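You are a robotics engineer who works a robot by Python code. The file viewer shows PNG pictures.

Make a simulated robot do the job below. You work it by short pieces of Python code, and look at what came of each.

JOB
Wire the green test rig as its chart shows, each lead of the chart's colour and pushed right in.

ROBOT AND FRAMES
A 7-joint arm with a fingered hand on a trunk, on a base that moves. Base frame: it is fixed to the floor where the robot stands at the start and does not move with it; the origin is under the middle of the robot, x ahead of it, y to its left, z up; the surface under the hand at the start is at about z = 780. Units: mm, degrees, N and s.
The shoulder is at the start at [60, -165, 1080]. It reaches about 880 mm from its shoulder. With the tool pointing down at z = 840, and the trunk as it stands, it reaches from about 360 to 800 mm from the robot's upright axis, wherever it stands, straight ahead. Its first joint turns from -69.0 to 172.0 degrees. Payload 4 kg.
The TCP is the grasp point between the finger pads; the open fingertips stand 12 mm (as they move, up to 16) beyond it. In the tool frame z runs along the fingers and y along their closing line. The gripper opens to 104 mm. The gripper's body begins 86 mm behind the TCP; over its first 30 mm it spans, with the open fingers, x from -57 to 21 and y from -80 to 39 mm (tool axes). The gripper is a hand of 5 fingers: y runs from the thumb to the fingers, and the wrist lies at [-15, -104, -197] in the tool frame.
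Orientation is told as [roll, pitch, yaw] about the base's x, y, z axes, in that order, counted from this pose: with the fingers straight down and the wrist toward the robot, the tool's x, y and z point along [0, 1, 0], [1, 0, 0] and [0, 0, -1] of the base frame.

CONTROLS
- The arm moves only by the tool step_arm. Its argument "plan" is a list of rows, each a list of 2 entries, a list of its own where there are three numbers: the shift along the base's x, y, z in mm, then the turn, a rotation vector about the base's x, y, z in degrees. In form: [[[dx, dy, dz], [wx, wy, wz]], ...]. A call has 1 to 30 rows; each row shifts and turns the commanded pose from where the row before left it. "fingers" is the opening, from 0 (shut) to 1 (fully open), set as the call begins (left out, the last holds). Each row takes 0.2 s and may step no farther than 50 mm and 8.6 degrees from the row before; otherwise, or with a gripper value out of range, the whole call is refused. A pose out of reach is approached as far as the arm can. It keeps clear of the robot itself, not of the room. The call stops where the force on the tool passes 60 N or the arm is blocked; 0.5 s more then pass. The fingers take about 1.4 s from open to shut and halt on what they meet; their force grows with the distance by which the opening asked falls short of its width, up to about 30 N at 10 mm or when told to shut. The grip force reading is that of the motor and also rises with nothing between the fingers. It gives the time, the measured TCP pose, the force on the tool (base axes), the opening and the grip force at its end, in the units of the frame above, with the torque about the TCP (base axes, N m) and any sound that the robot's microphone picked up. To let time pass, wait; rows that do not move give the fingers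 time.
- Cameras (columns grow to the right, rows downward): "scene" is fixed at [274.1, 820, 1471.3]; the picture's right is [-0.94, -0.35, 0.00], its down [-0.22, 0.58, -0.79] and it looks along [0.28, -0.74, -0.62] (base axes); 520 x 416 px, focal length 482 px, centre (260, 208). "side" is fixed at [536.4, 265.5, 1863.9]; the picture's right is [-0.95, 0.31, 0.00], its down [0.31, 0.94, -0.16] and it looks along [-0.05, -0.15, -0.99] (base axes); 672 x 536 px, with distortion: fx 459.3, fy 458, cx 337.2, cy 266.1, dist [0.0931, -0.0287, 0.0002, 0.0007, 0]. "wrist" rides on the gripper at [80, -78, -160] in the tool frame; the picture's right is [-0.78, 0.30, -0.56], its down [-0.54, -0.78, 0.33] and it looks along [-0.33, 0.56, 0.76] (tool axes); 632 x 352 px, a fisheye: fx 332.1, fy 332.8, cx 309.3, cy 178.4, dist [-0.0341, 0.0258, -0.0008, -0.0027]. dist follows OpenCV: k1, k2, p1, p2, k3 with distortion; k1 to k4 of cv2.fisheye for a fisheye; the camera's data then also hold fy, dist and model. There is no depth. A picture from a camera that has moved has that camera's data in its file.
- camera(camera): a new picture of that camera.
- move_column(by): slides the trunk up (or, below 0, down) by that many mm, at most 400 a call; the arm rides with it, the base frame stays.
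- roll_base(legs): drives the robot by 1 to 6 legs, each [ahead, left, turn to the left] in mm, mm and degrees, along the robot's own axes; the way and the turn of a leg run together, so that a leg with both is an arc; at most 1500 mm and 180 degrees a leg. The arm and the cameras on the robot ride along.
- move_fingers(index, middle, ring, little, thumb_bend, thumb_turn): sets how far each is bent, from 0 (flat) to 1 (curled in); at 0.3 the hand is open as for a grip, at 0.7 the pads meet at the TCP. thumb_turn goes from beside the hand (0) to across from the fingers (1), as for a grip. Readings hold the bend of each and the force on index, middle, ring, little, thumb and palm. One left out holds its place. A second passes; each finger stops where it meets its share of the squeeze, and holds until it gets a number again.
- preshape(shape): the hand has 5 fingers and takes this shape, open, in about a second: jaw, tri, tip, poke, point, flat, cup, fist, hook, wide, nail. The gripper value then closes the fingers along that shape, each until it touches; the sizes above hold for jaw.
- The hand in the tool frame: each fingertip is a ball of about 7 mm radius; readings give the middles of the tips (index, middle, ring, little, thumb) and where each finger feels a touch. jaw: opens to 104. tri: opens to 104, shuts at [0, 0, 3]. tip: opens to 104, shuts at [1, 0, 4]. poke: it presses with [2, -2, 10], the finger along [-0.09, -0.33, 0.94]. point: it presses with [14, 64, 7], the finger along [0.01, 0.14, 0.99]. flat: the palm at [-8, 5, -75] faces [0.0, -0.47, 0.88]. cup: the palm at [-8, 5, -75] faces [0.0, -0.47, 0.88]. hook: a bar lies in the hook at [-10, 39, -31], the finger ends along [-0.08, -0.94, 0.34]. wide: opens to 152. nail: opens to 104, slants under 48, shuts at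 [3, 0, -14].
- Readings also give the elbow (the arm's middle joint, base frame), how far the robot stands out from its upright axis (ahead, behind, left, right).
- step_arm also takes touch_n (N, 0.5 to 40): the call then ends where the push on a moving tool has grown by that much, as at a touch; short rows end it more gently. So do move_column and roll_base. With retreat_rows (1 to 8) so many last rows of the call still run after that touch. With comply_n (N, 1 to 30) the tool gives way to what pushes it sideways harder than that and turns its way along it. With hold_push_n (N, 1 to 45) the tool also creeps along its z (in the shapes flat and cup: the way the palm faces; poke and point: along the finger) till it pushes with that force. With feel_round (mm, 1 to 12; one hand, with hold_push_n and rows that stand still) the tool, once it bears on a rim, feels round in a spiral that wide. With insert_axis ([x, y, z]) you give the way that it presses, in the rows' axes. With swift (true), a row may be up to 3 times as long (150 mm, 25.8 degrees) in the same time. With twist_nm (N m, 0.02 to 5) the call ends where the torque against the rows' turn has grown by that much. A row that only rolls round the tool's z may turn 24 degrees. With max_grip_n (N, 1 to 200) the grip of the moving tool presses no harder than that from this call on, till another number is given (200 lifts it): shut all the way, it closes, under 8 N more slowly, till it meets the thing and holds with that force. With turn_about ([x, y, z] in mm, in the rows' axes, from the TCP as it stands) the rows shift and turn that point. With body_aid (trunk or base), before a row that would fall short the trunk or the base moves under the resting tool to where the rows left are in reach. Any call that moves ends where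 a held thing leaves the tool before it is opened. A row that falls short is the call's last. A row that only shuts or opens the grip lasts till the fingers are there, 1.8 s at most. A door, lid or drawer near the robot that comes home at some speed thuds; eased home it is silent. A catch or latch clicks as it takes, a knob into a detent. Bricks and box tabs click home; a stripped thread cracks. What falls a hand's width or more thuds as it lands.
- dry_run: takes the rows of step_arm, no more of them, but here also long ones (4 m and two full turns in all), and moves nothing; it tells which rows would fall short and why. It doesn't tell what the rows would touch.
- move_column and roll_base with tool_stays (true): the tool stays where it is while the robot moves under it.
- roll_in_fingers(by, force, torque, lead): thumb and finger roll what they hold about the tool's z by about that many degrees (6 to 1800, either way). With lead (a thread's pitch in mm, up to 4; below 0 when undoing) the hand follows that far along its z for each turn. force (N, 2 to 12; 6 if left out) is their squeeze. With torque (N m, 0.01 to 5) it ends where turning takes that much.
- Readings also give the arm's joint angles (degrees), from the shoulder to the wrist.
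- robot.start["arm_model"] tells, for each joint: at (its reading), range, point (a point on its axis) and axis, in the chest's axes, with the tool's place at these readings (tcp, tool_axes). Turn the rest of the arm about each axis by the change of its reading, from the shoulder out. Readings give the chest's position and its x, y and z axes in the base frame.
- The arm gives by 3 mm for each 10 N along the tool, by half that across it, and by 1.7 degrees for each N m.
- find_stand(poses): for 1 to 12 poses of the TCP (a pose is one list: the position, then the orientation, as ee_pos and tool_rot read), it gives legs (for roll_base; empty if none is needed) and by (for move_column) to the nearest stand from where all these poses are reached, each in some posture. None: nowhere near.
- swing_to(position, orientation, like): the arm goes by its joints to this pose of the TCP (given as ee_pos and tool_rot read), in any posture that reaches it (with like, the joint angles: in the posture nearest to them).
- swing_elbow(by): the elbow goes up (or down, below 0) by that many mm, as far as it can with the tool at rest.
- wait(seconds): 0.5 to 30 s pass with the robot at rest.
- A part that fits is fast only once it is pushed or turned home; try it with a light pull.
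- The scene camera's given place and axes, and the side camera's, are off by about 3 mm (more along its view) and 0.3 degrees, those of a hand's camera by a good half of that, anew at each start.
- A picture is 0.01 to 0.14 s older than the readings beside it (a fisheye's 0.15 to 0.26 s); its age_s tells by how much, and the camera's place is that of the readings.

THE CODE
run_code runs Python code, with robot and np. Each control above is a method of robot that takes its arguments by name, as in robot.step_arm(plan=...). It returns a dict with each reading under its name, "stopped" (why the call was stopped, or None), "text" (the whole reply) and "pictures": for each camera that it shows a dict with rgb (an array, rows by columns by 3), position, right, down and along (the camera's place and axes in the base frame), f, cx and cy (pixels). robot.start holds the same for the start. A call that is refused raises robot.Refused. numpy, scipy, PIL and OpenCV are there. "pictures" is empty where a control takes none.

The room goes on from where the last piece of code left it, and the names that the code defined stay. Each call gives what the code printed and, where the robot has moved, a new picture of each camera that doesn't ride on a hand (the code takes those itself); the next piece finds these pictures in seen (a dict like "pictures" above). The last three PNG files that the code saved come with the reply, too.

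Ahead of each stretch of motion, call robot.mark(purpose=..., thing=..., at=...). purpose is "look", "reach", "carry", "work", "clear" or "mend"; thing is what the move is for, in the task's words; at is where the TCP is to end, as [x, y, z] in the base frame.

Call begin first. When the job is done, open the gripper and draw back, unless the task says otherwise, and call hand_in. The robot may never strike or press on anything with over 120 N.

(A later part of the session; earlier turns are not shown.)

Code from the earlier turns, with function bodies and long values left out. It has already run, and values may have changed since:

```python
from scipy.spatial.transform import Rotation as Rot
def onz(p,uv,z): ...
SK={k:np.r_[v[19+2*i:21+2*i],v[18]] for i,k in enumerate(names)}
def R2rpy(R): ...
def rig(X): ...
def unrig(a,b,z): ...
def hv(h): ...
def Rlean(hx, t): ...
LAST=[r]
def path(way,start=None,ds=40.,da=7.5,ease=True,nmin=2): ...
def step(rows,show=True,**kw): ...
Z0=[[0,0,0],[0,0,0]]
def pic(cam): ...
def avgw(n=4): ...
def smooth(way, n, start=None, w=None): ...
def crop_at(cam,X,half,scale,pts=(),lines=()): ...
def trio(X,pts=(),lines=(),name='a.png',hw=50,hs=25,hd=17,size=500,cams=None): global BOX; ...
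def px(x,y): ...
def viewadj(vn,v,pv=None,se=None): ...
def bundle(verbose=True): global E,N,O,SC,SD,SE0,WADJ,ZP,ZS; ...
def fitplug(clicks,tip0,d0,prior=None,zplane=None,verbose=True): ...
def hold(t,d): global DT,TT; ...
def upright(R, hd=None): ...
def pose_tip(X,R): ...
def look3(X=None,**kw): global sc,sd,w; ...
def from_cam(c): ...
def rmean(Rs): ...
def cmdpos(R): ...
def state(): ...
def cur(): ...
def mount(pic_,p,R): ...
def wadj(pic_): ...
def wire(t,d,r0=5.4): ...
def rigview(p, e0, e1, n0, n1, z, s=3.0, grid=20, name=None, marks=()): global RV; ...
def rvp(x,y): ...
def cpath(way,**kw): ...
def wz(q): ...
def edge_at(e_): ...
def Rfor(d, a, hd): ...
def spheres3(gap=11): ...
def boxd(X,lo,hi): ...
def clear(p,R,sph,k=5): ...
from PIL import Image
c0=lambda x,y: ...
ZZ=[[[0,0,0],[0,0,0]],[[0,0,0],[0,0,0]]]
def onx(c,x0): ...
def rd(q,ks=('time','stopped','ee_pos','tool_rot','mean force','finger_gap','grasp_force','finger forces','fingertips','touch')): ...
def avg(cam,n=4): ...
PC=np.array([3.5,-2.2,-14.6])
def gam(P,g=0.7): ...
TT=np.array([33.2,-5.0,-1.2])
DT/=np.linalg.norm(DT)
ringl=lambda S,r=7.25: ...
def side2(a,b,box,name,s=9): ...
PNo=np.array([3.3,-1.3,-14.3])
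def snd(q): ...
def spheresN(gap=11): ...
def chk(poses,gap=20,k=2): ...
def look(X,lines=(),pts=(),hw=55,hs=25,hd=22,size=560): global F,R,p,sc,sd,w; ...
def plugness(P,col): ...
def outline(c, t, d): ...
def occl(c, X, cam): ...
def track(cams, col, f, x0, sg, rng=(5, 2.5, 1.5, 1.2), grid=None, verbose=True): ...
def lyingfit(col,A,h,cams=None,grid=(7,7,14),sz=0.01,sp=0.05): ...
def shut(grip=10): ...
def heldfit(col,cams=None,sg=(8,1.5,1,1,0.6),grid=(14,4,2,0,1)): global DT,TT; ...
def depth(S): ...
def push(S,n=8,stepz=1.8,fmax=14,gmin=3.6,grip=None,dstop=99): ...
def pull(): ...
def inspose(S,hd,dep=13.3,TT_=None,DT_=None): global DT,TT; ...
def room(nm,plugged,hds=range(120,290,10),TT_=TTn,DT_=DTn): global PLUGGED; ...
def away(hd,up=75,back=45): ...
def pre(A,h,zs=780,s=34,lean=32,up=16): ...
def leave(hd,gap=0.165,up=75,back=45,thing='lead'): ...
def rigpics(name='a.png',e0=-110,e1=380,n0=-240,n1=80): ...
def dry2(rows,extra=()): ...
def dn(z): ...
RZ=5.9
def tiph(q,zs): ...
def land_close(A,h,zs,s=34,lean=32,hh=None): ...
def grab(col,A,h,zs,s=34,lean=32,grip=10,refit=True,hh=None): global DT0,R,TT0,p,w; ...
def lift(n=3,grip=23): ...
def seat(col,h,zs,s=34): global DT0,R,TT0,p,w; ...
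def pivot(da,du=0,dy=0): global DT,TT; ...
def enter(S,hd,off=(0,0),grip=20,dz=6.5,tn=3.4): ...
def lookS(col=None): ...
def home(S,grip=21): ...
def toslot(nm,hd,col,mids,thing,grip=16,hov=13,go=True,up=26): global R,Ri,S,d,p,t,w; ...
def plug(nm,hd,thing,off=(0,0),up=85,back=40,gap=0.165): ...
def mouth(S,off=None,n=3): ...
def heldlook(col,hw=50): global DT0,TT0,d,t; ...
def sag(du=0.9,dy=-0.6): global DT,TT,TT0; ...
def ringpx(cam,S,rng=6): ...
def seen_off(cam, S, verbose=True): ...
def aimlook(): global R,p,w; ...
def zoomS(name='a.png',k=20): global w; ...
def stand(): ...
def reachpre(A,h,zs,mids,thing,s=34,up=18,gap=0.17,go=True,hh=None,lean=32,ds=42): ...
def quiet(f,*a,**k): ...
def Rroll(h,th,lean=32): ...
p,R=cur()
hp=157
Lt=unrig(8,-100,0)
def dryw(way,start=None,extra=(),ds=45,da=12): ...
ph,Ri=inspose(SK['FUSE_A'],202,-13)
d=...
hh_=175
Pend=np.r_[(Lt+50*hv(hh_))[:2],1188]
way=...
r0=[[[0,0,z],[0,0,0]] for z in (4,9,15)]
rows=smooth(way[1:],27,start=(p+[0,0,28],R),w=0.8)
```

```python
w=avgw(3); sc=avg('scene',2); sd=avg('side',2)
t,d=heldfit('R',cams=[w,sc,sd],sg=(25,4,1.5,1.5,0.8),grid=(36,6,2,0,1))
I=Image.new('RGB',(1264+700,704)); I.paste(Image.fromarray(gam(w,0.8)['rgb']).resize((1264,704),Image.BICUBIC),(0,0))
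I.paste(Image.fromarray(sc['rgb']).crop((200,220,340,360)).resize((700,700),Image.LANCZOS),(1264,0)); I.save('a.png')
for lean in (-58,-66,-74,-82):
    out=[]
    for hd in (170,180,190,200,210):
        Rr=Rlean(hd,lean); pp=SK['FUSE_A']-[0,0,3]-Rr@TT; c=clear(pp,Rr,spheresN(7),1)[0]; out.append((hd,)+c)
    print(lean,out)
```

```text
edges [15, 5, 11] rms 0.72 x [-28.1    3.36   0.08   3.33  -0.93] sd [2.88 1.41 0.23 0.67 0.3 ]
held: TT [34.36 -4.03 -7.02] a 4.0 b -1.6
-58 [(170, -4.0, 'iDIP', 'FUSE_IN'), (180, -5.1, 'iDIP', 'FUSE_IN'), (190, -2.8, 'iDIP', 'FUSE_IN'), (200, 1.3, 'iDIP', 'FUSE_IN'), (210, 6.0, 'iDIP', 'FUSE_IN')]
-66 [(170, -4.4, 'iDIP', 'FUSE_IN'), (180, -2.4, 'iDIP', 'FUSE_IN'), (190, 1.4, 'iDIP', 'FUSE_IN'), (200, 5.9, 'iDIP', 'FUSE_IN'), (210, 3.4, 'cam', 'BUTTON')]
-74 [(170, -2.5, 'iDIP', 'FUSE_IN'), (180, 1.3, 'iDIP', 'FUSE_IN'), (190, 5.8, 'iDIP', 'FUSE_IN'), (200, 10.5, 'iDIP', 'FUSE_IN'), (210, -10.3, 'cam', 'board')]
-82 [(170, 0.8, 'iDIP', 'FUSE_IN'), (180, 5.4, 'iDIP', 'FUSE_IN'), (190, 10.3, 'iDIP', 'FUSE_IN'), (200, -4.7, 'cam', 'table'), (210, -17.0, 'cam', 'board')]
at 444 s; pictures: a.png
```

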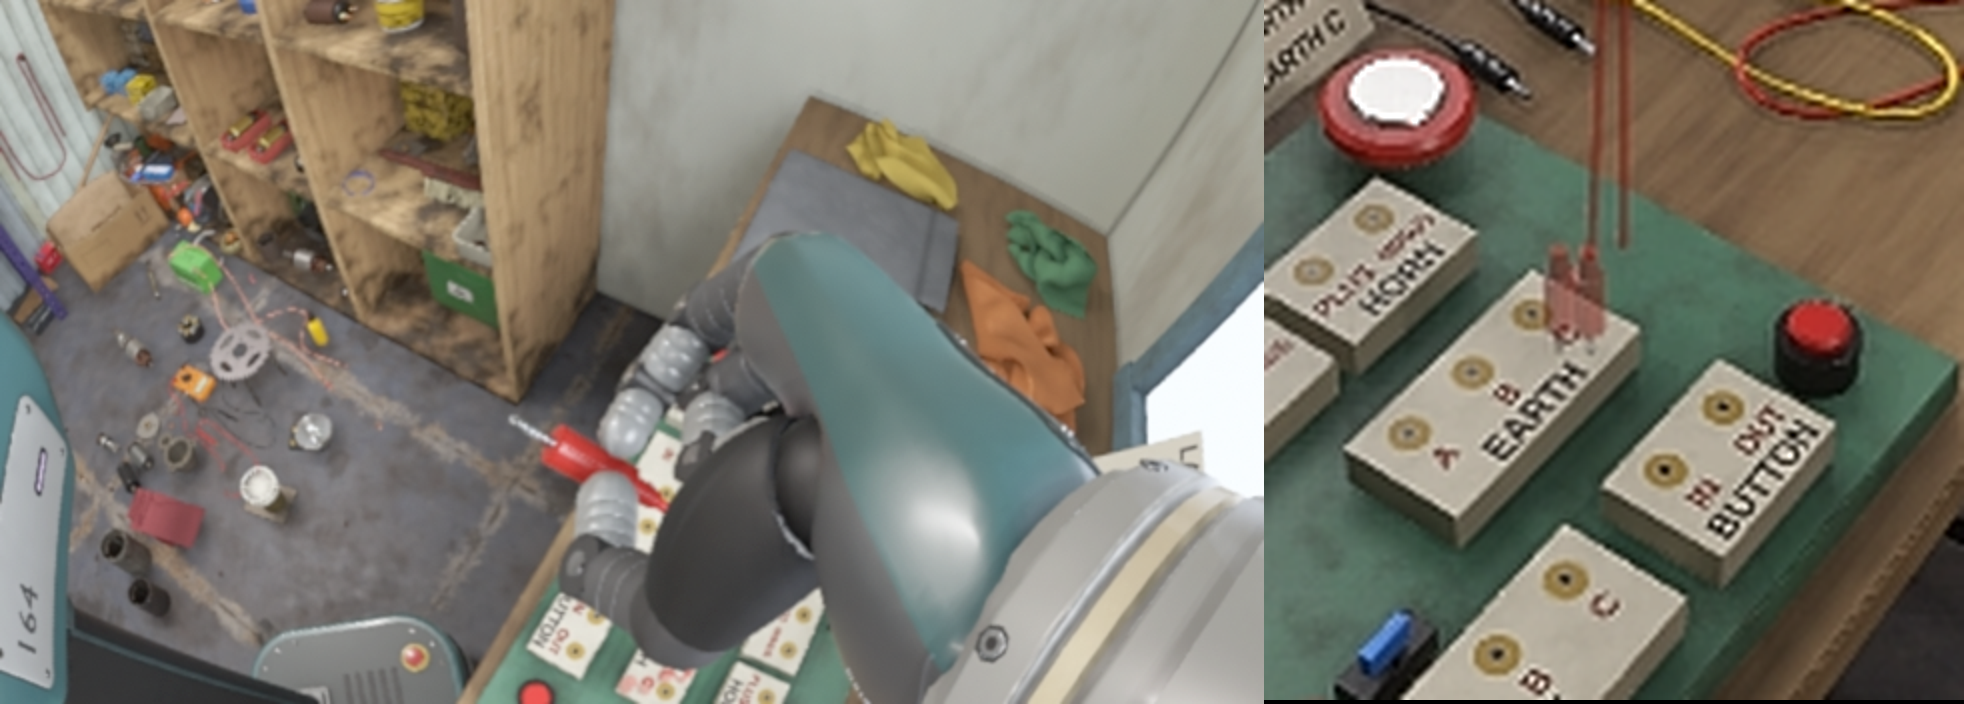

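```python
TTp,DTp=TT.copy(),DT.copy()
print('loose tip about',rig(onz(sc,[200+(1577-1264)/5,220+350/5],835)))
S=SK['FUSE_A']; hd=188; p,R=cur(); ph,Ri=inspose(S,hd,-16); pe=inspose(S,hd,13.3)[0]; print('room',clear(pe,Ri,spheresN(7),4),R2rpy(Ri))
way=[(p+[4,2,-24],R),(p+[22,22,-62],Rlean(178,22)),(np.array([492,335,1055.]),Rlean(186,-15)),(np.array([490,400,965.]),Rlean(188,-58)),(ph+[0,0,36],Ri),(ph,Ri)]
rows,poses=path(way,ds=24,da=7); chk(poses[2:],7); print(len(rows))
if dry2(rows,dn(30)):
    robot.mark(purpose='carry',thing='red lead, FUSE A',at=pe.tolist())
    q=step(rows+ZZ,show=False); rd(q,('time','stopped','ee_pos','mean force','finger_gap','grasp_force','finger forces','joint angles'))
    w=avgw(3); sc=avg('scene',2); sd=avg('side',2); t,d=heldfit('R',cams=[w,sd,sc],sg=(40,4,1.5,2.5,0.8),grid=(44,6,2,0,1)); print('tip-S',t-S,d)
    rigpics('b.png'); look(t-12*d,lines=wire(t,d,6)+[ringl(S)],pts=[S],hw=55,hs=22,size=620)
```

```text
loose tip about [[  18.43 -110.85  835.  ]]
room [(9.0, 'tIP', 'FUSE'), (10.2, 'tP1', 'FUSE'), (10.5, 'ttip', 'FUSE'), (11.2, 'tMCP', 'FUSE')] [-86.03  -1.56  97.89]
least clearance [((14.2, 'iDIP', 'FUSE_IN'), 19), ((19.3, 'iDIP', 'FUSE_IN'), 18), ((35.7, 'iDIP', 'FUSE_IN'), 17)]
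21
time 448.9; stopped stopped in row 8: the held thing left the tool; the commanded pose is now the measured one; ee_pos [480.1, 314.4, 1086.5]; mean force None; finger_gap 0.3; grasp_force 12.7; finger forces [0.2, 0.0, 0.0, 0.0, 0.1, 0.0]; joint angles [89.8, 48.7, -77.9, 120.9, 92.4, -62.9, 9.8]
edges [0, 0, 0] rms 0.00 x [-0.  0. -0.  0.  0.] sd [40.   4.   1.5  2.5  0.8]
held: TT [30.86 -5.5   5.9 ] a 32.0 b -5.6
tip-S [ -20.88 -121.4   262.27] [-0.86 -0.13 -0.49]
at 449 s; pictures: scene, side, b.png, a.png
```

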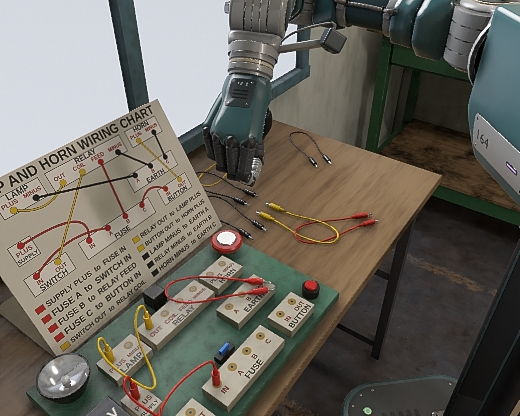

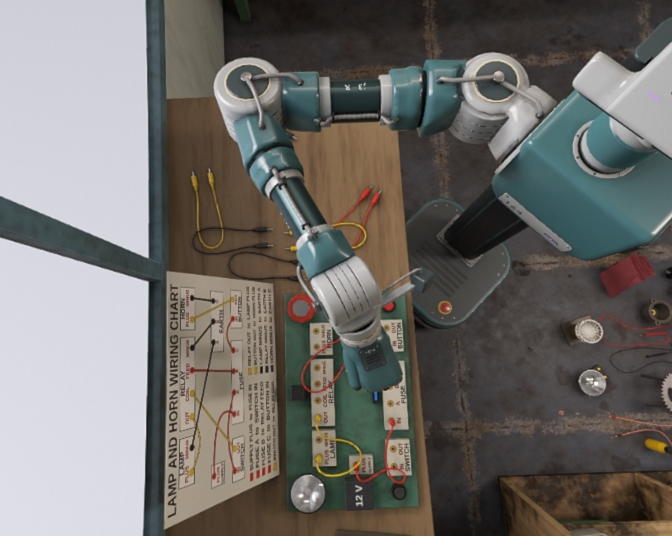

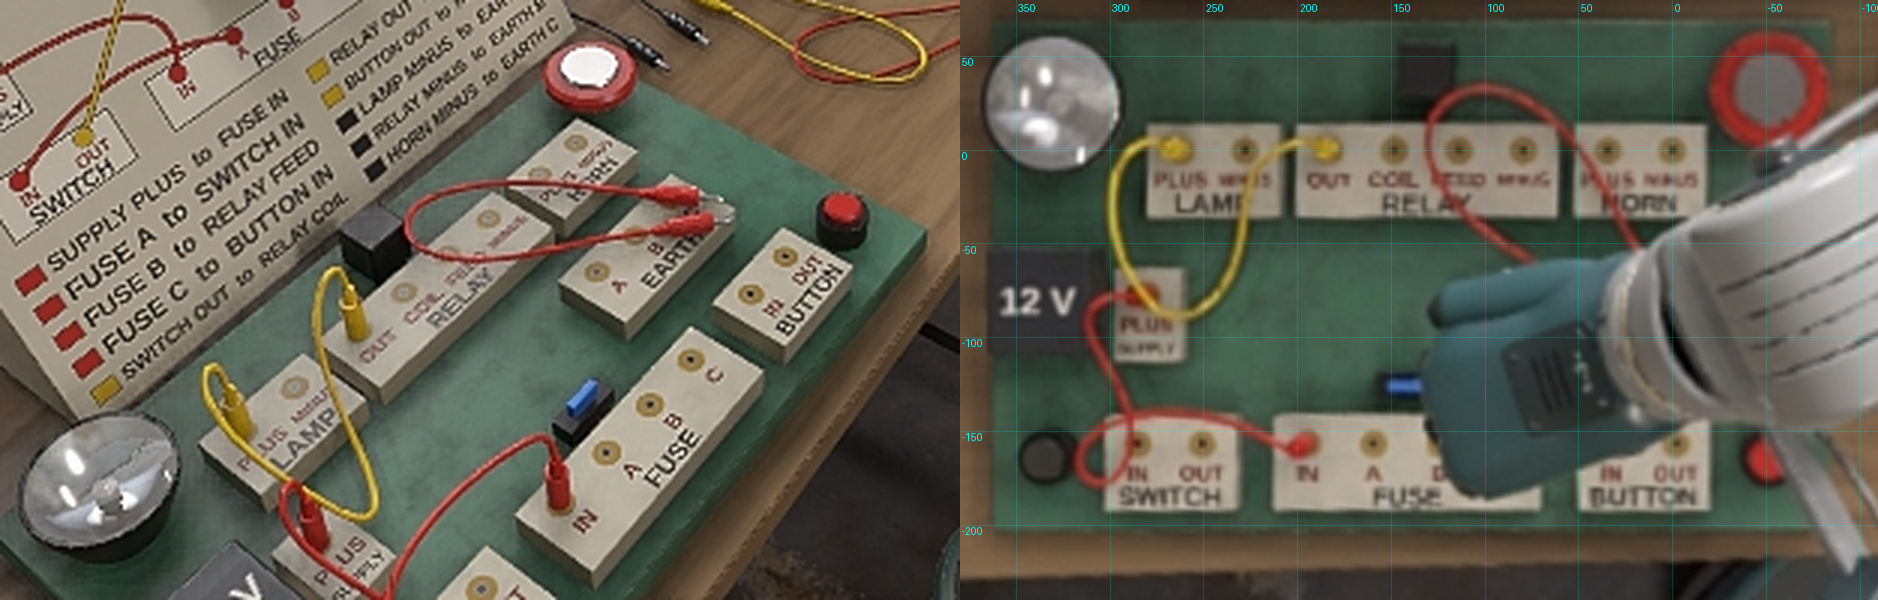

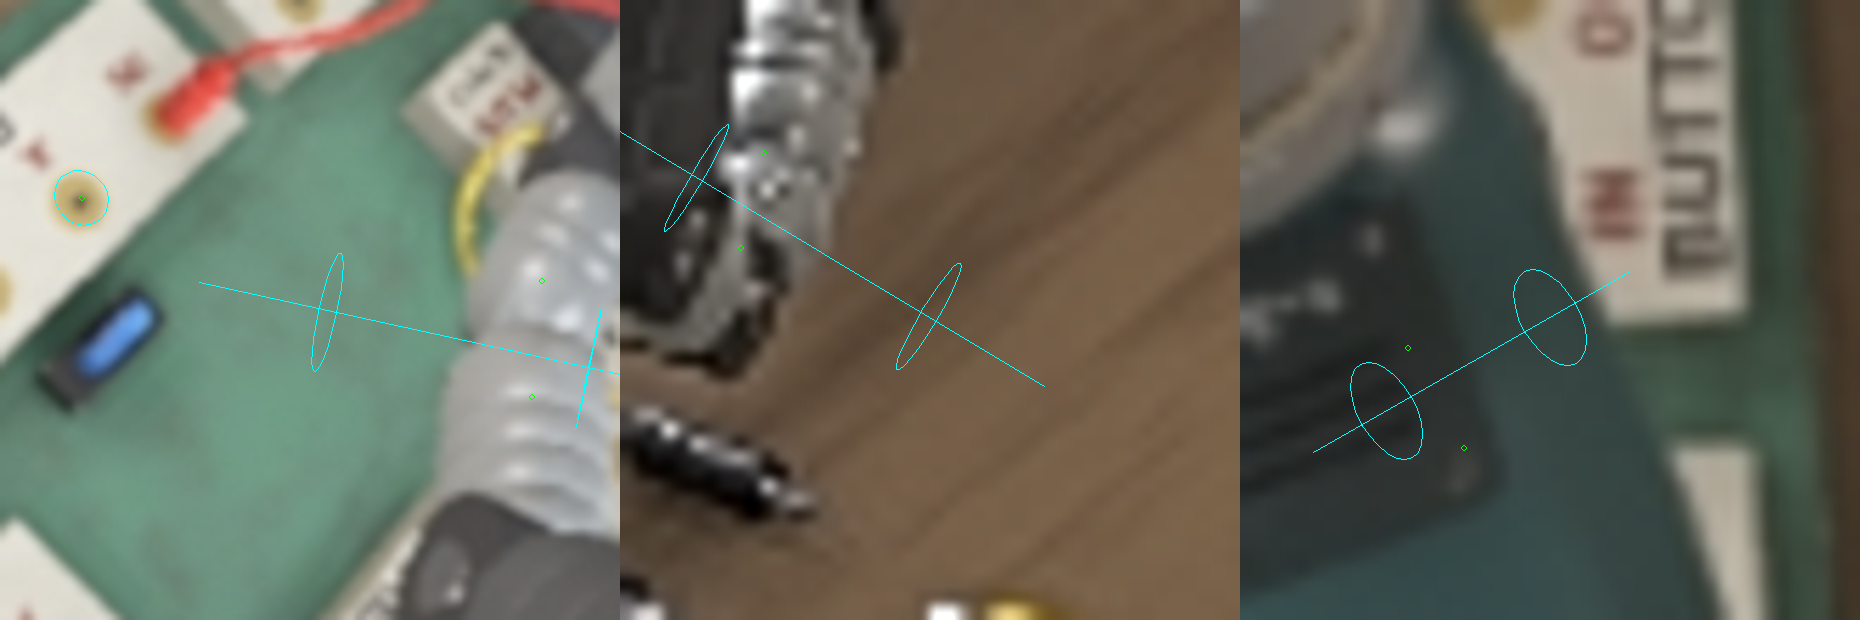

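```python
w=avgw(4); sc=avg('scene',4); sd=avg('side',3)
a=rigview(sc,-50,130,-150,-20,825.3,s=5,grid=20); b=rigview(gam(w,0.8),-50,130,-150,-20,825.3,s=5,grid=20)
I=Image.new('RGB',(1800,650)); I.paste(a,(0,0)); I.paste(b,(900,0)); I.save('a.png')
Image.fromarray(gam(w,0.8)['rgb']).resize((1264,704),Image.BICUBIC).save('b.png')
```

```text
at 449 s; pictures: a.png, b.png
```

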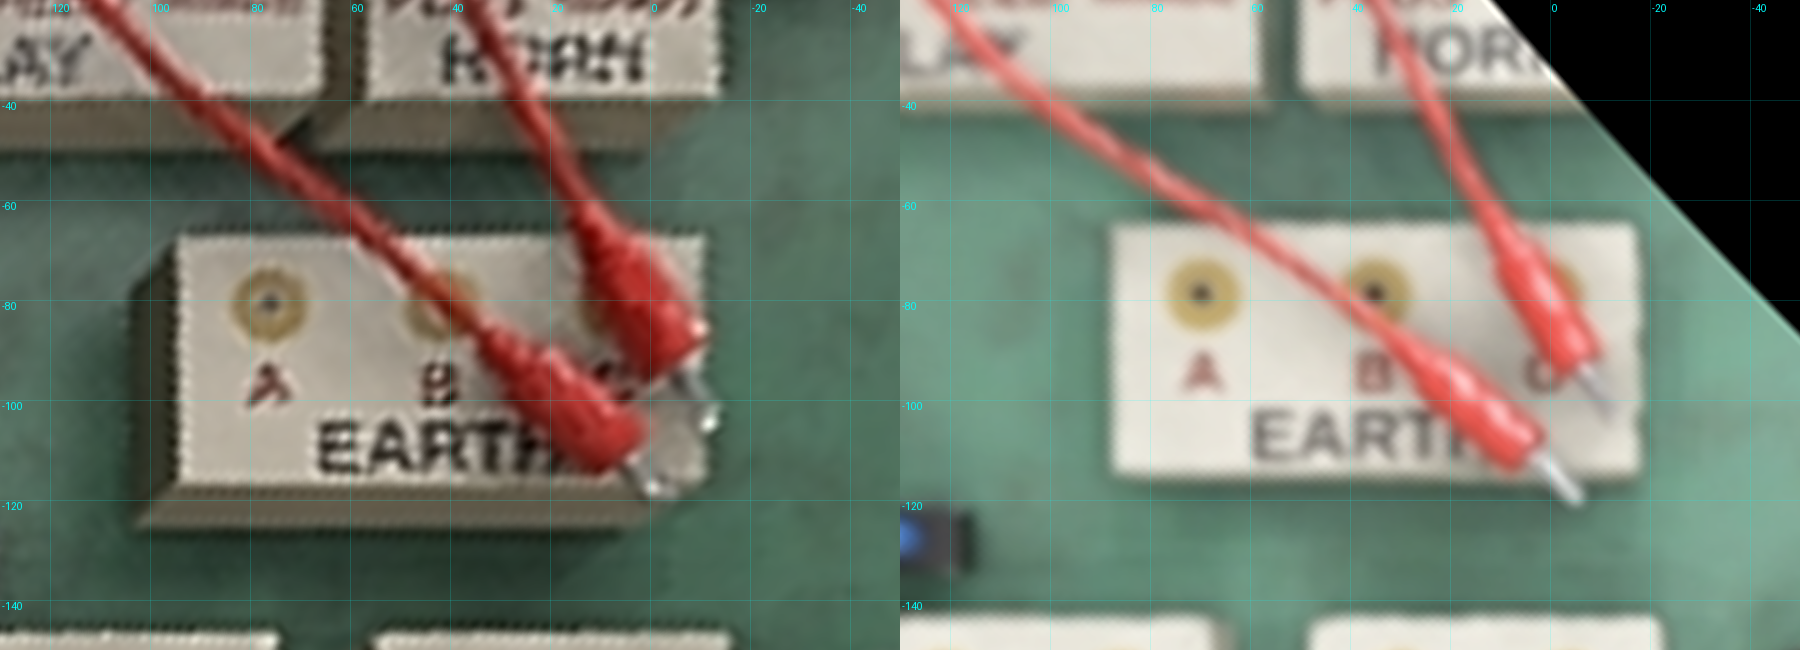

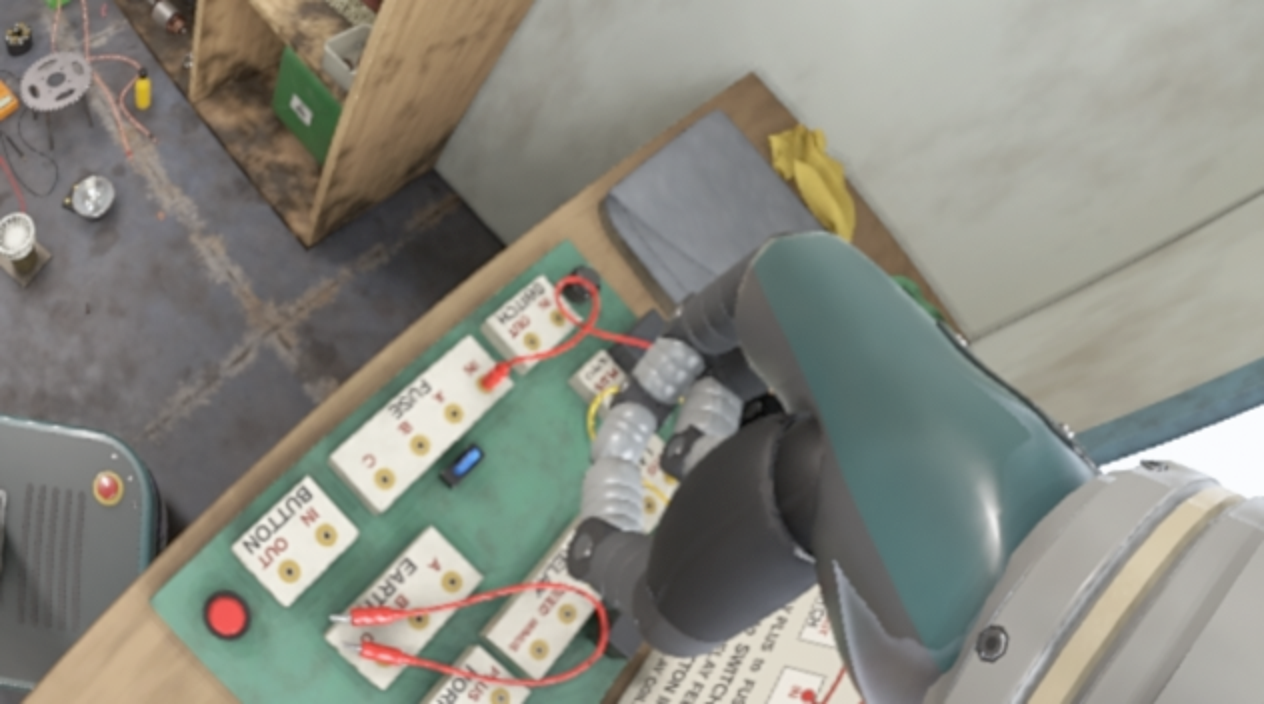

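```python
ZB=819.4
A,h=lyingfit('R',unrig(-11,-104,ZB+RZ),193.5,cams=[w,sc],grid=(4,4,8)); print(rig(A),h)
A2,h2=lyingfit('R',unrig(-5,-119.5,ZB+RZ),214,cams=[w,sc],grid=(4,4,8)); print(rig(A2),h2)
def nbcheck(A,h,hh,A2,h2,s=34,off=0):
    G=A-s*hv(h)+off*hv(hh+90)
    for nm,L,al in (('itip',15,0),('iDIP',28,2),('iPIP',41,10),('mPIP',34,22),('ttip',-16,0),('tIP',-39,3)):
        X=G+L*hv(hh-90)-al*hv(hh); print(nm,'s %.0f side %.1f;'%((A2-X)@hv(h2),(X-A2)@hv(h2-90)),end=' ')
    print()
hh=h-13; nbcheck(A,h,hh,A2,h2,35)
robot.mark(purpose='mend',thing='red lead',at=A.tolist())
def reachpre(A,h,zs,mids,thing,s=34,up=18,gap=0.17,go=True,hh=None,lean=32,ds=42,purpose='reach'):
    G=A-s*hv(h); Rg=Rlean(h if hh is None else hh,lean); pg=np.r_[G[:2],zs+8.5+up]-Rg@PNo
    way=mids+[(pg+[0,0,45],Rg),(pg,Rg)]; rows,poses=path(way,ds=ds,da=7.6); chk(poses[1:],18); print(len(rows),'rows; landed',clear(pg-[0,0,up],Rg,spheresN(18),4))
    if not dry2(rows,dn(up)) or not go: return False
    robot.mark(purpose=purpose,thing=thing,at=(pg-[0,0,up]).tolist())
    q=step(rows+ZZ,fingers=gap,show=False); rd(q,('time','stopped','ee_pos','tool_rot','mean force','finger_gap','joint angles')); return True
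if reachpre(A,h,ZB,[],'red lead, first plug',s=35,up=20,gap=0.175,hh=hh,purpose='mend'):
    w=avgw(3); A,h=lyingfit('R',A,h,cams=[w],grid=(4,4,8)); print(rig(A),h); A2,h2=lyingfit('R',A2,h2,cams=[w],grid=(4,4,8)); print(rig(A2),h2); nbcheck(A,h,hh,A2,h2,35)
    look(A-25*hv(h),lines=wire(A,hv(h),6),hw=70,hs=30,hd=30,size=620)
```

```text
edges [32, 32] rms 0.38 x [ 1.35 -0.99  1.33 -0.   -0.  ] sd [0.36 0.22 0.93 0.01 0.05]
[ -13.07 -104.36  825.3 ] 194.83244527460437
edges [32, 30] rms 0.43 x [ 0.68 -1.1  -1.45 -0.   -0.  ] sd [0.36 0.21 0.94 0.01 0.05]
[  -5.78 -119.61  825.3 ] 212.54936748801353
itip s 46 side -14.0; iDIP s 54 side -3.9; iPIP s 67 side 3.2; mPIP s 74 side -8.9; ttip s 30 side -40.7; tIP s 21 side -62.0; 
least clearance [((20.7, 'itip', 'EARTH'), 6), ((40.7, 'itip', 'EARTH'), 5), ((84.7, 'itip', 'EARTH'), 4)]
7 rows; landed [(0.7, 'itip', 'EARTH'), (0.9, 'ttip', 'EARTH'), (2.5, 'lPIP', 'HORN'), (4.2, 'iDIP', 'EARTH')]
time 451.4; stopped None; ee_pos [502.7, 261.3, 835.8]; tool_rot [32.1, 0.0, 91.6]; mean force [0.09, 0.1, -0.92]; finger_gap 18.7; joint angles [55.5, 49.4, -80.4, 91.8, 115.0, -53.7, -31.4]
edges [20] rms 0.43 x [-0.27  1.5  -2.12  0.    0.  ] sd [0.11 0.09 0.44 0.01 0.05]
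[ -10.78 -105.4   825.3 ] 192.70771415644796
edges [25] rms 0.40 x [-0.48  1.52 -0.83 -0.   -0.  ] sd [0.13 0.08 0.51 0.01 0.05]
[  -4.16 -120.74  825.3 ] 211.71869351355997
itip s 46 side -14.2; iDIP s 54 side -3.9; iPIP s 68 side 3.3; mPIP s 74 side -8.7; ttip s 30 side -41.1; tIP s 22 side -62.5;
at 451 s; pictures: scene, side, a.png
```

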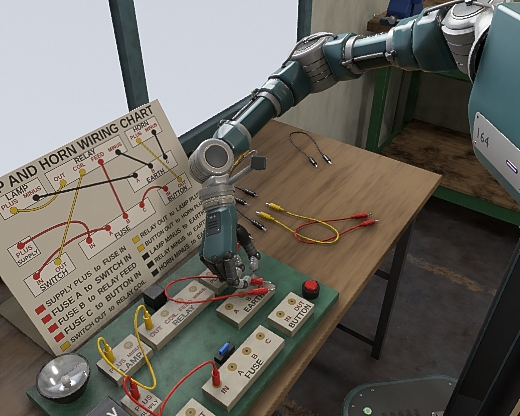

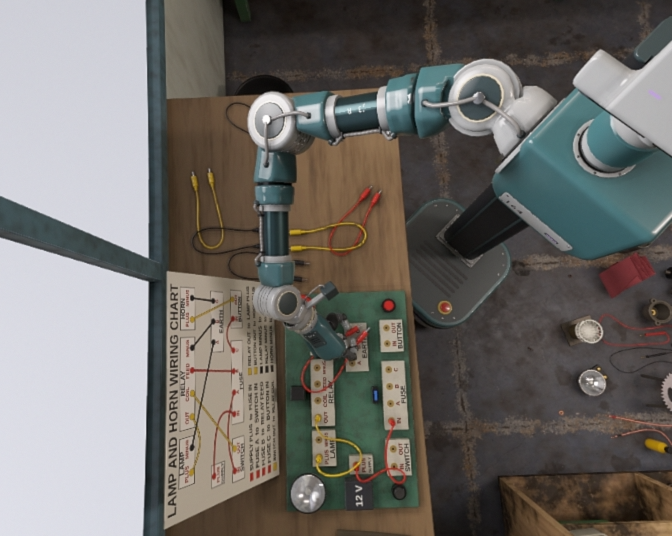

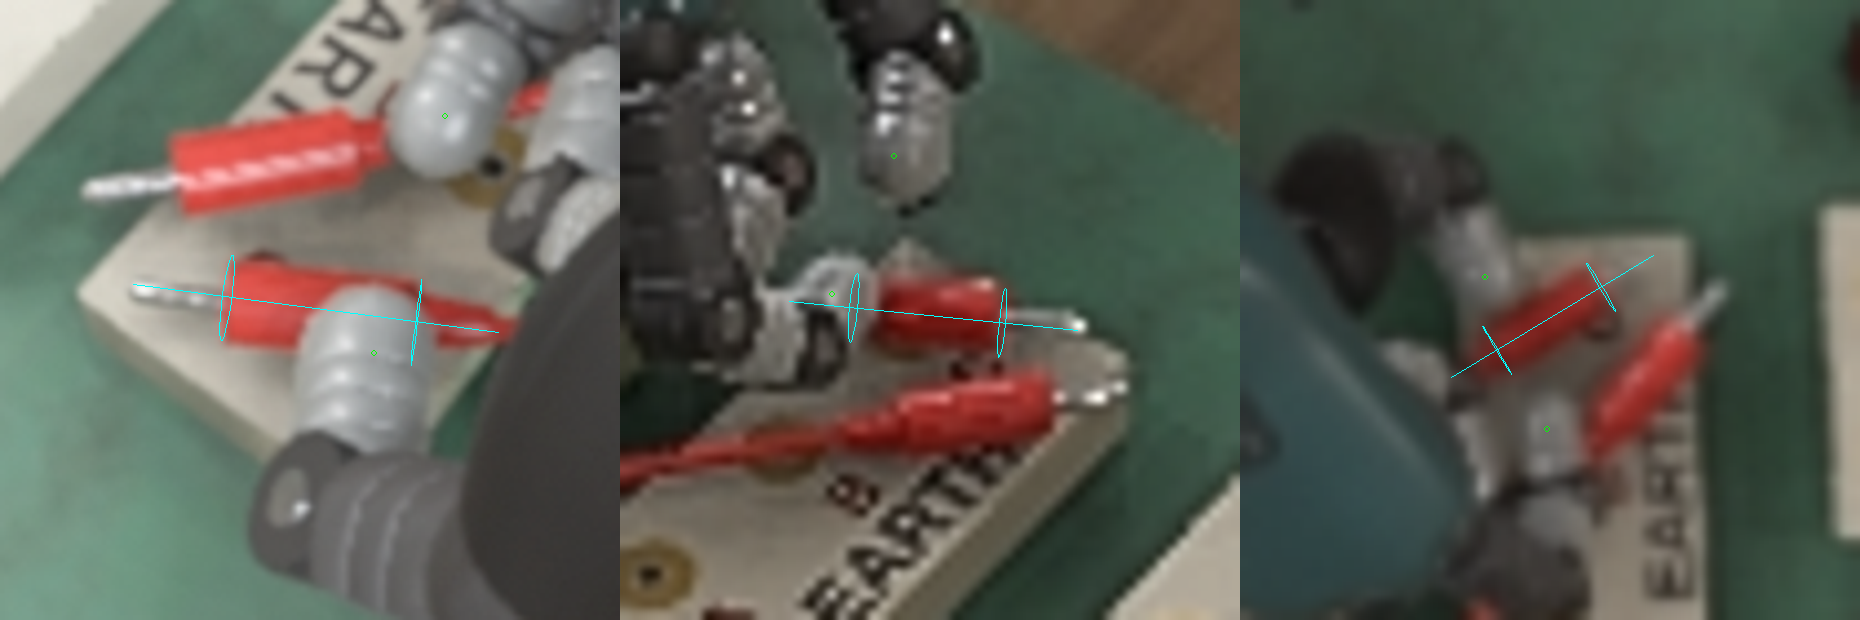

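```python
hh=179.5
def take(col,A,h,zs,s=34,hh=None,off=0,grip=10):
    q=land_close(A+off*hv(h+90),h,zs,s=s,hh=hh)
    if max(q['finger forces'][1:4])<1.2 and np.mean(tiph(q,zs))<11.2:
        q=shut(grip); print('tips',tiph(q,zs)); return seat(col,h if hh is None else hh+4,zs,s)
    print('NOT CLOSED'); look(A-22*hv(h),lines=wire(A,hv(h))); return A,h
A,h=take('R',A,h,ZB,s=34.5,hh=hh,off=1); print(h)
```

```text
landed True tip heights [9.3, 10.1] [-0.3, -0.5, 2.0] [0.2, 0.0, 0.1, 0.0, 0.0, 0.0] None
ee_pos [500.3, 257.3, 815.5]; mean force [0.48, 1.13, 3.69]; finger_gap 6.6; grasp_force 10.9; finger forces [10.1, 0.1, 0.1, 0.0, 8.9, 0.1]; fingertips [[4.3, 9.7, -15.1], [-9.2, -3.6, -57.8], [-24.7, -5.5, -64.1], [-35.9, -5.5, -70.5], [3.1, -12.6, -15.0]]; touch [[2.5, 6.8, -11.9], None, None, None, [3.7, -7.4, -11.8]]
tips [11.3, 10.4]
edges [17] rms 0.53 x [-1.3   1.24  0.14 -0.   -0.03] sd [0.13 0.17 0.53 0.3  0.7 ]
TT [29.7  -3.21  6.17] DT [ 0.85 -0.07  0.52] s 33.2
183.64433876135632
at 455 s; pictures: scene, side, a.png
```

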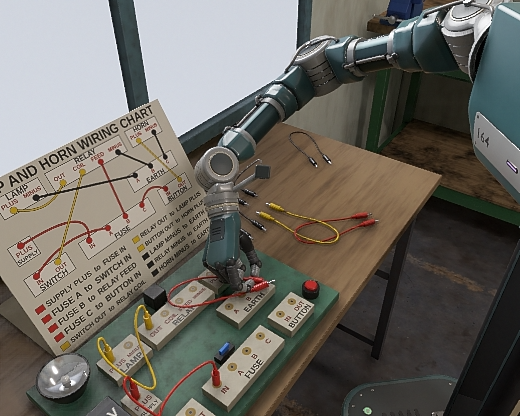

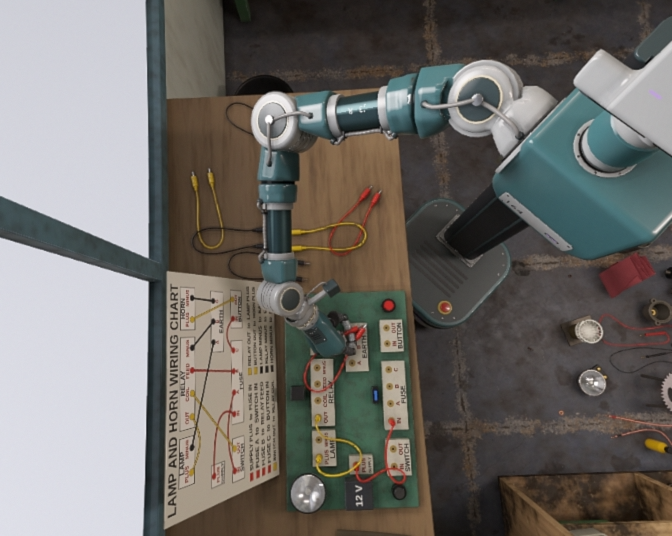

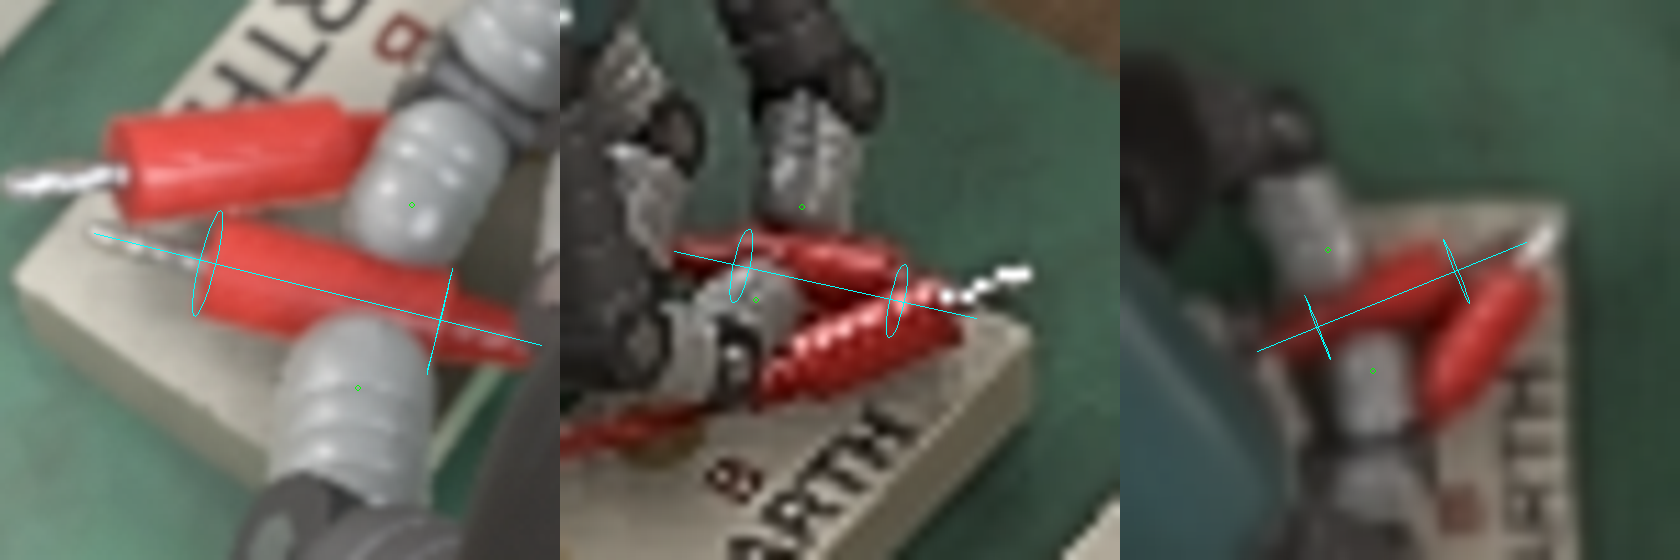

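```python
robot.mark(purpose='carry',thing='red lead, FUSE A',at=inspose(SK['FUSE_A'],202)[0].tolist())
q=step([[[0,0,z],[0,0,0]] for z in (4,8,12)]+[Z0],show=False); rd(q,('finger_gap','grasp_force','finger forces','fingertips','touch'))
w=avgw(3); sc=avg('scene',2); sd=avg('side',2); t,d=heldfit('R',cams=[w,sc,sd]); print('offset',(TT-PC)@np.cross(DT,[0,1,0]))
look(t-22*d,lines=wire(t,d,6),hw=70,hs=30,hd=30,size=620)
```

```text
finger_gap 5.9; grasp_force 4.1; finger forces [4.9, 0.0, 0.0, 0.0, 5.0, 0.0]; fingertips [[3.3, 9.0, -13.2], [-9.2, -3.6, -57.8], [-24.7, -4.0, -66.2], [-36.9, -5.6, -70.4], [2.4, -12.2, -15.1]]; touch [[2.4, 5.0, -12.3], None, None, None, [2.5, -6.8, -11.7]]
edges [6, 21, 19] rms 0.50 x [-9.49 -1.65 -0.75  0.1  -0.67] sd [1.77 0.81 0.24 0.38 0.19]
held: TT [31.34 -4.73  1.01] a 22.1 b -5.5
offset 3.971445861838259
at 457 s; pictures: scene, side, a.png
```

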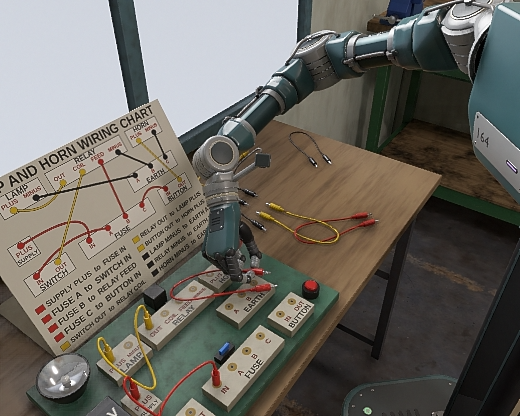

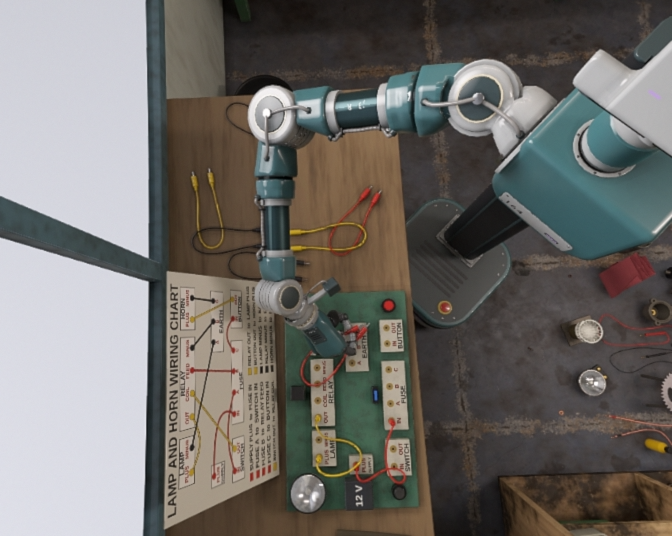

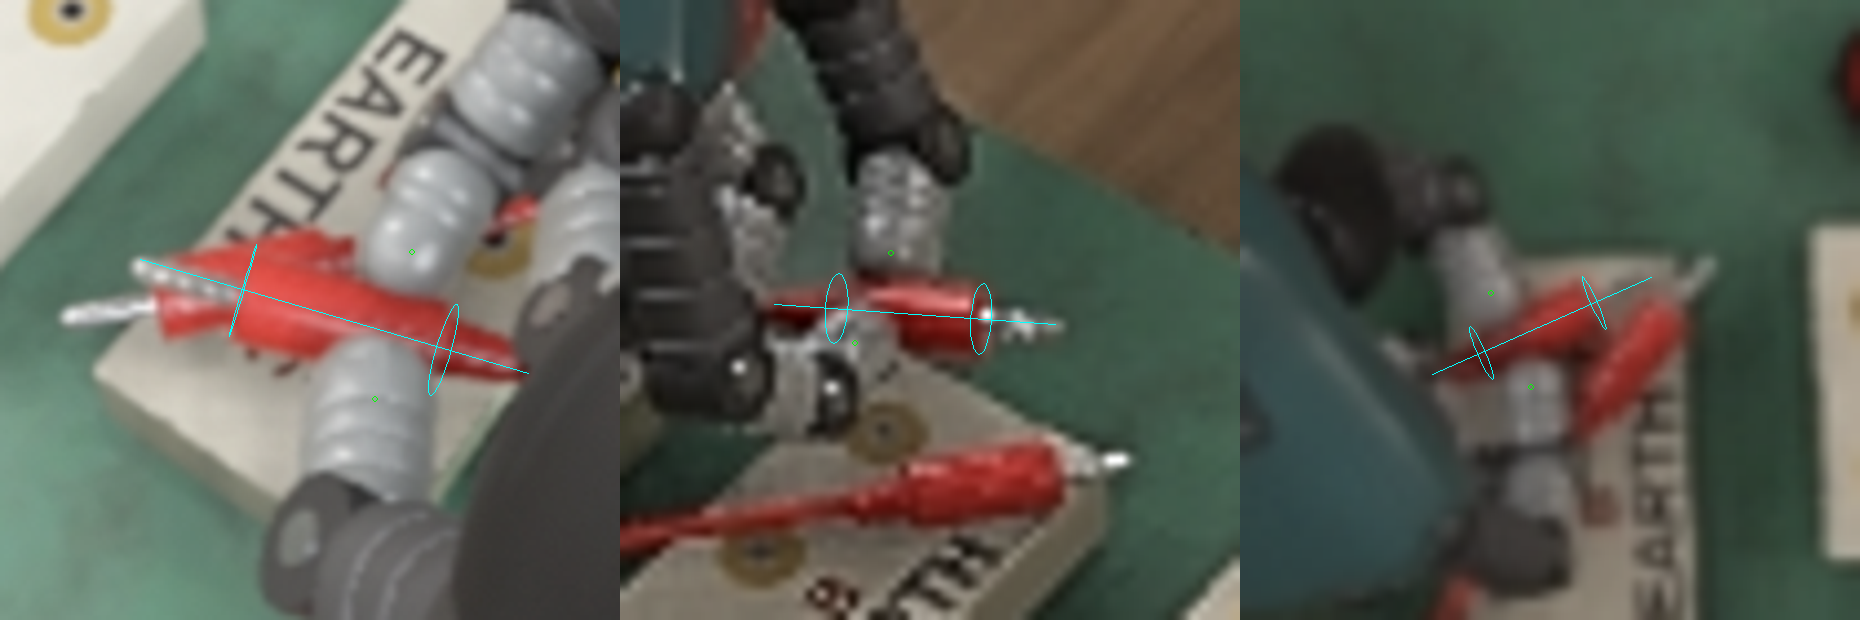

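```python
def fitheld(col,cams='wds'):
    global w,sc,sd,t,d
    w=avgw(3); sc=avg('scene',2); sd=avg('side',2)
    t,d=heldfit(col,cams=[{'w':w,'d':sd,'s':sc}[c] for c in cams],sg=(15,2.5,1.0,1.0,0.6),grid=(24,4,2,0,1)); return t,d
def hover(nm,hd,col,mids,thing,grip=13,hov=13,go=True,up=0,ds=27,side=(0,0),cams='wd'):
    global S,Ri,HD
    S=SK[nm]; HD=hd; ph,Ri=inspose(S,hd,-hov); ph=ph+np.r_[side,0]; pe=inspose(S,hd,13.3)[0]; print('room at home',clear(pe,Ri,spheresN(7),4))
    p,R=cur(); way=([(p+[0,0,up],R)] if up else [])+mids+[(ph+[0,0,32],Ri),(ph,Ri)]
    rows,poses=path(way,start=(p,R),ds=ds,da=7.2); chk(poses[2:],7); print(len(rows),'rows')
    if not dry2(rows,dn(hov+14)) or not go: return False
    robot.mark(purpose='carry',thing=thing,at=pe.tolist())
    q=step(rows+ZZ,max_grip_n=grip,show=False); rd(q,('time','stopped','mean force','finger_gap','grasp_force','finger forces'))
    fitheld(col,cams); lat,el,eu,s_=seen_off(w,S); print('tip-socket',t-S,'dir',d,'sideways as seen %.1f'%((t-S)@lat-el))
    rigpics('b.png'); look(t-12*d,lines=wire(t,d,6)+[ringl(S)],pts=[S],hw=50,hs=22,size=620); return True
p,R=cur()
hover('FUSE_A',200,'R',[(p+[8,6,45],Rlean(182,22)),(unrig(90,-80,935),Rlean(192,-25))],'red lead, FUSE A')
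```

```text
room at home [(9.1, 'tIP', 'FUSE'), (10.3, 'ttip', 'FUSE'), (11.8, 'tIP', 'fuse'), (12.7, 'itip', 'FUSE')]
least clearance [((17.2, 'iDIP', 'FUSE_IN'), 14), ((23.5, 'iDIP', 'FUSE_IN'), 13), ((39.0, 'itip', 'FUSE_IN'), 12)]
16 rows
time 460.7; stopped None; mean force [-0.09, 0.08, -0.72]; finger_gap 4.7; grasp_force 13.0; finger forces [10.8, 0.1, 0.0, 0.1, 11.2, 0.1]
edges [11, 22] rms 0.65 x [-8.42  1.49  0.51  1.18 -0.07] sd [1.19 0.69 0.16 0.34 0.19]
held: TT [31.83 -2.41  3.08] a 23.2 b -2.3
ring seen: sideways 1.4 up -0.0 score 0.13
tip-socket [-0.05  3.52 12.98] dir [ 0.    0.06 -1.  ] sideways as seen -4.1
at 461 s; pictures: scene, side, b.png, a.png
```

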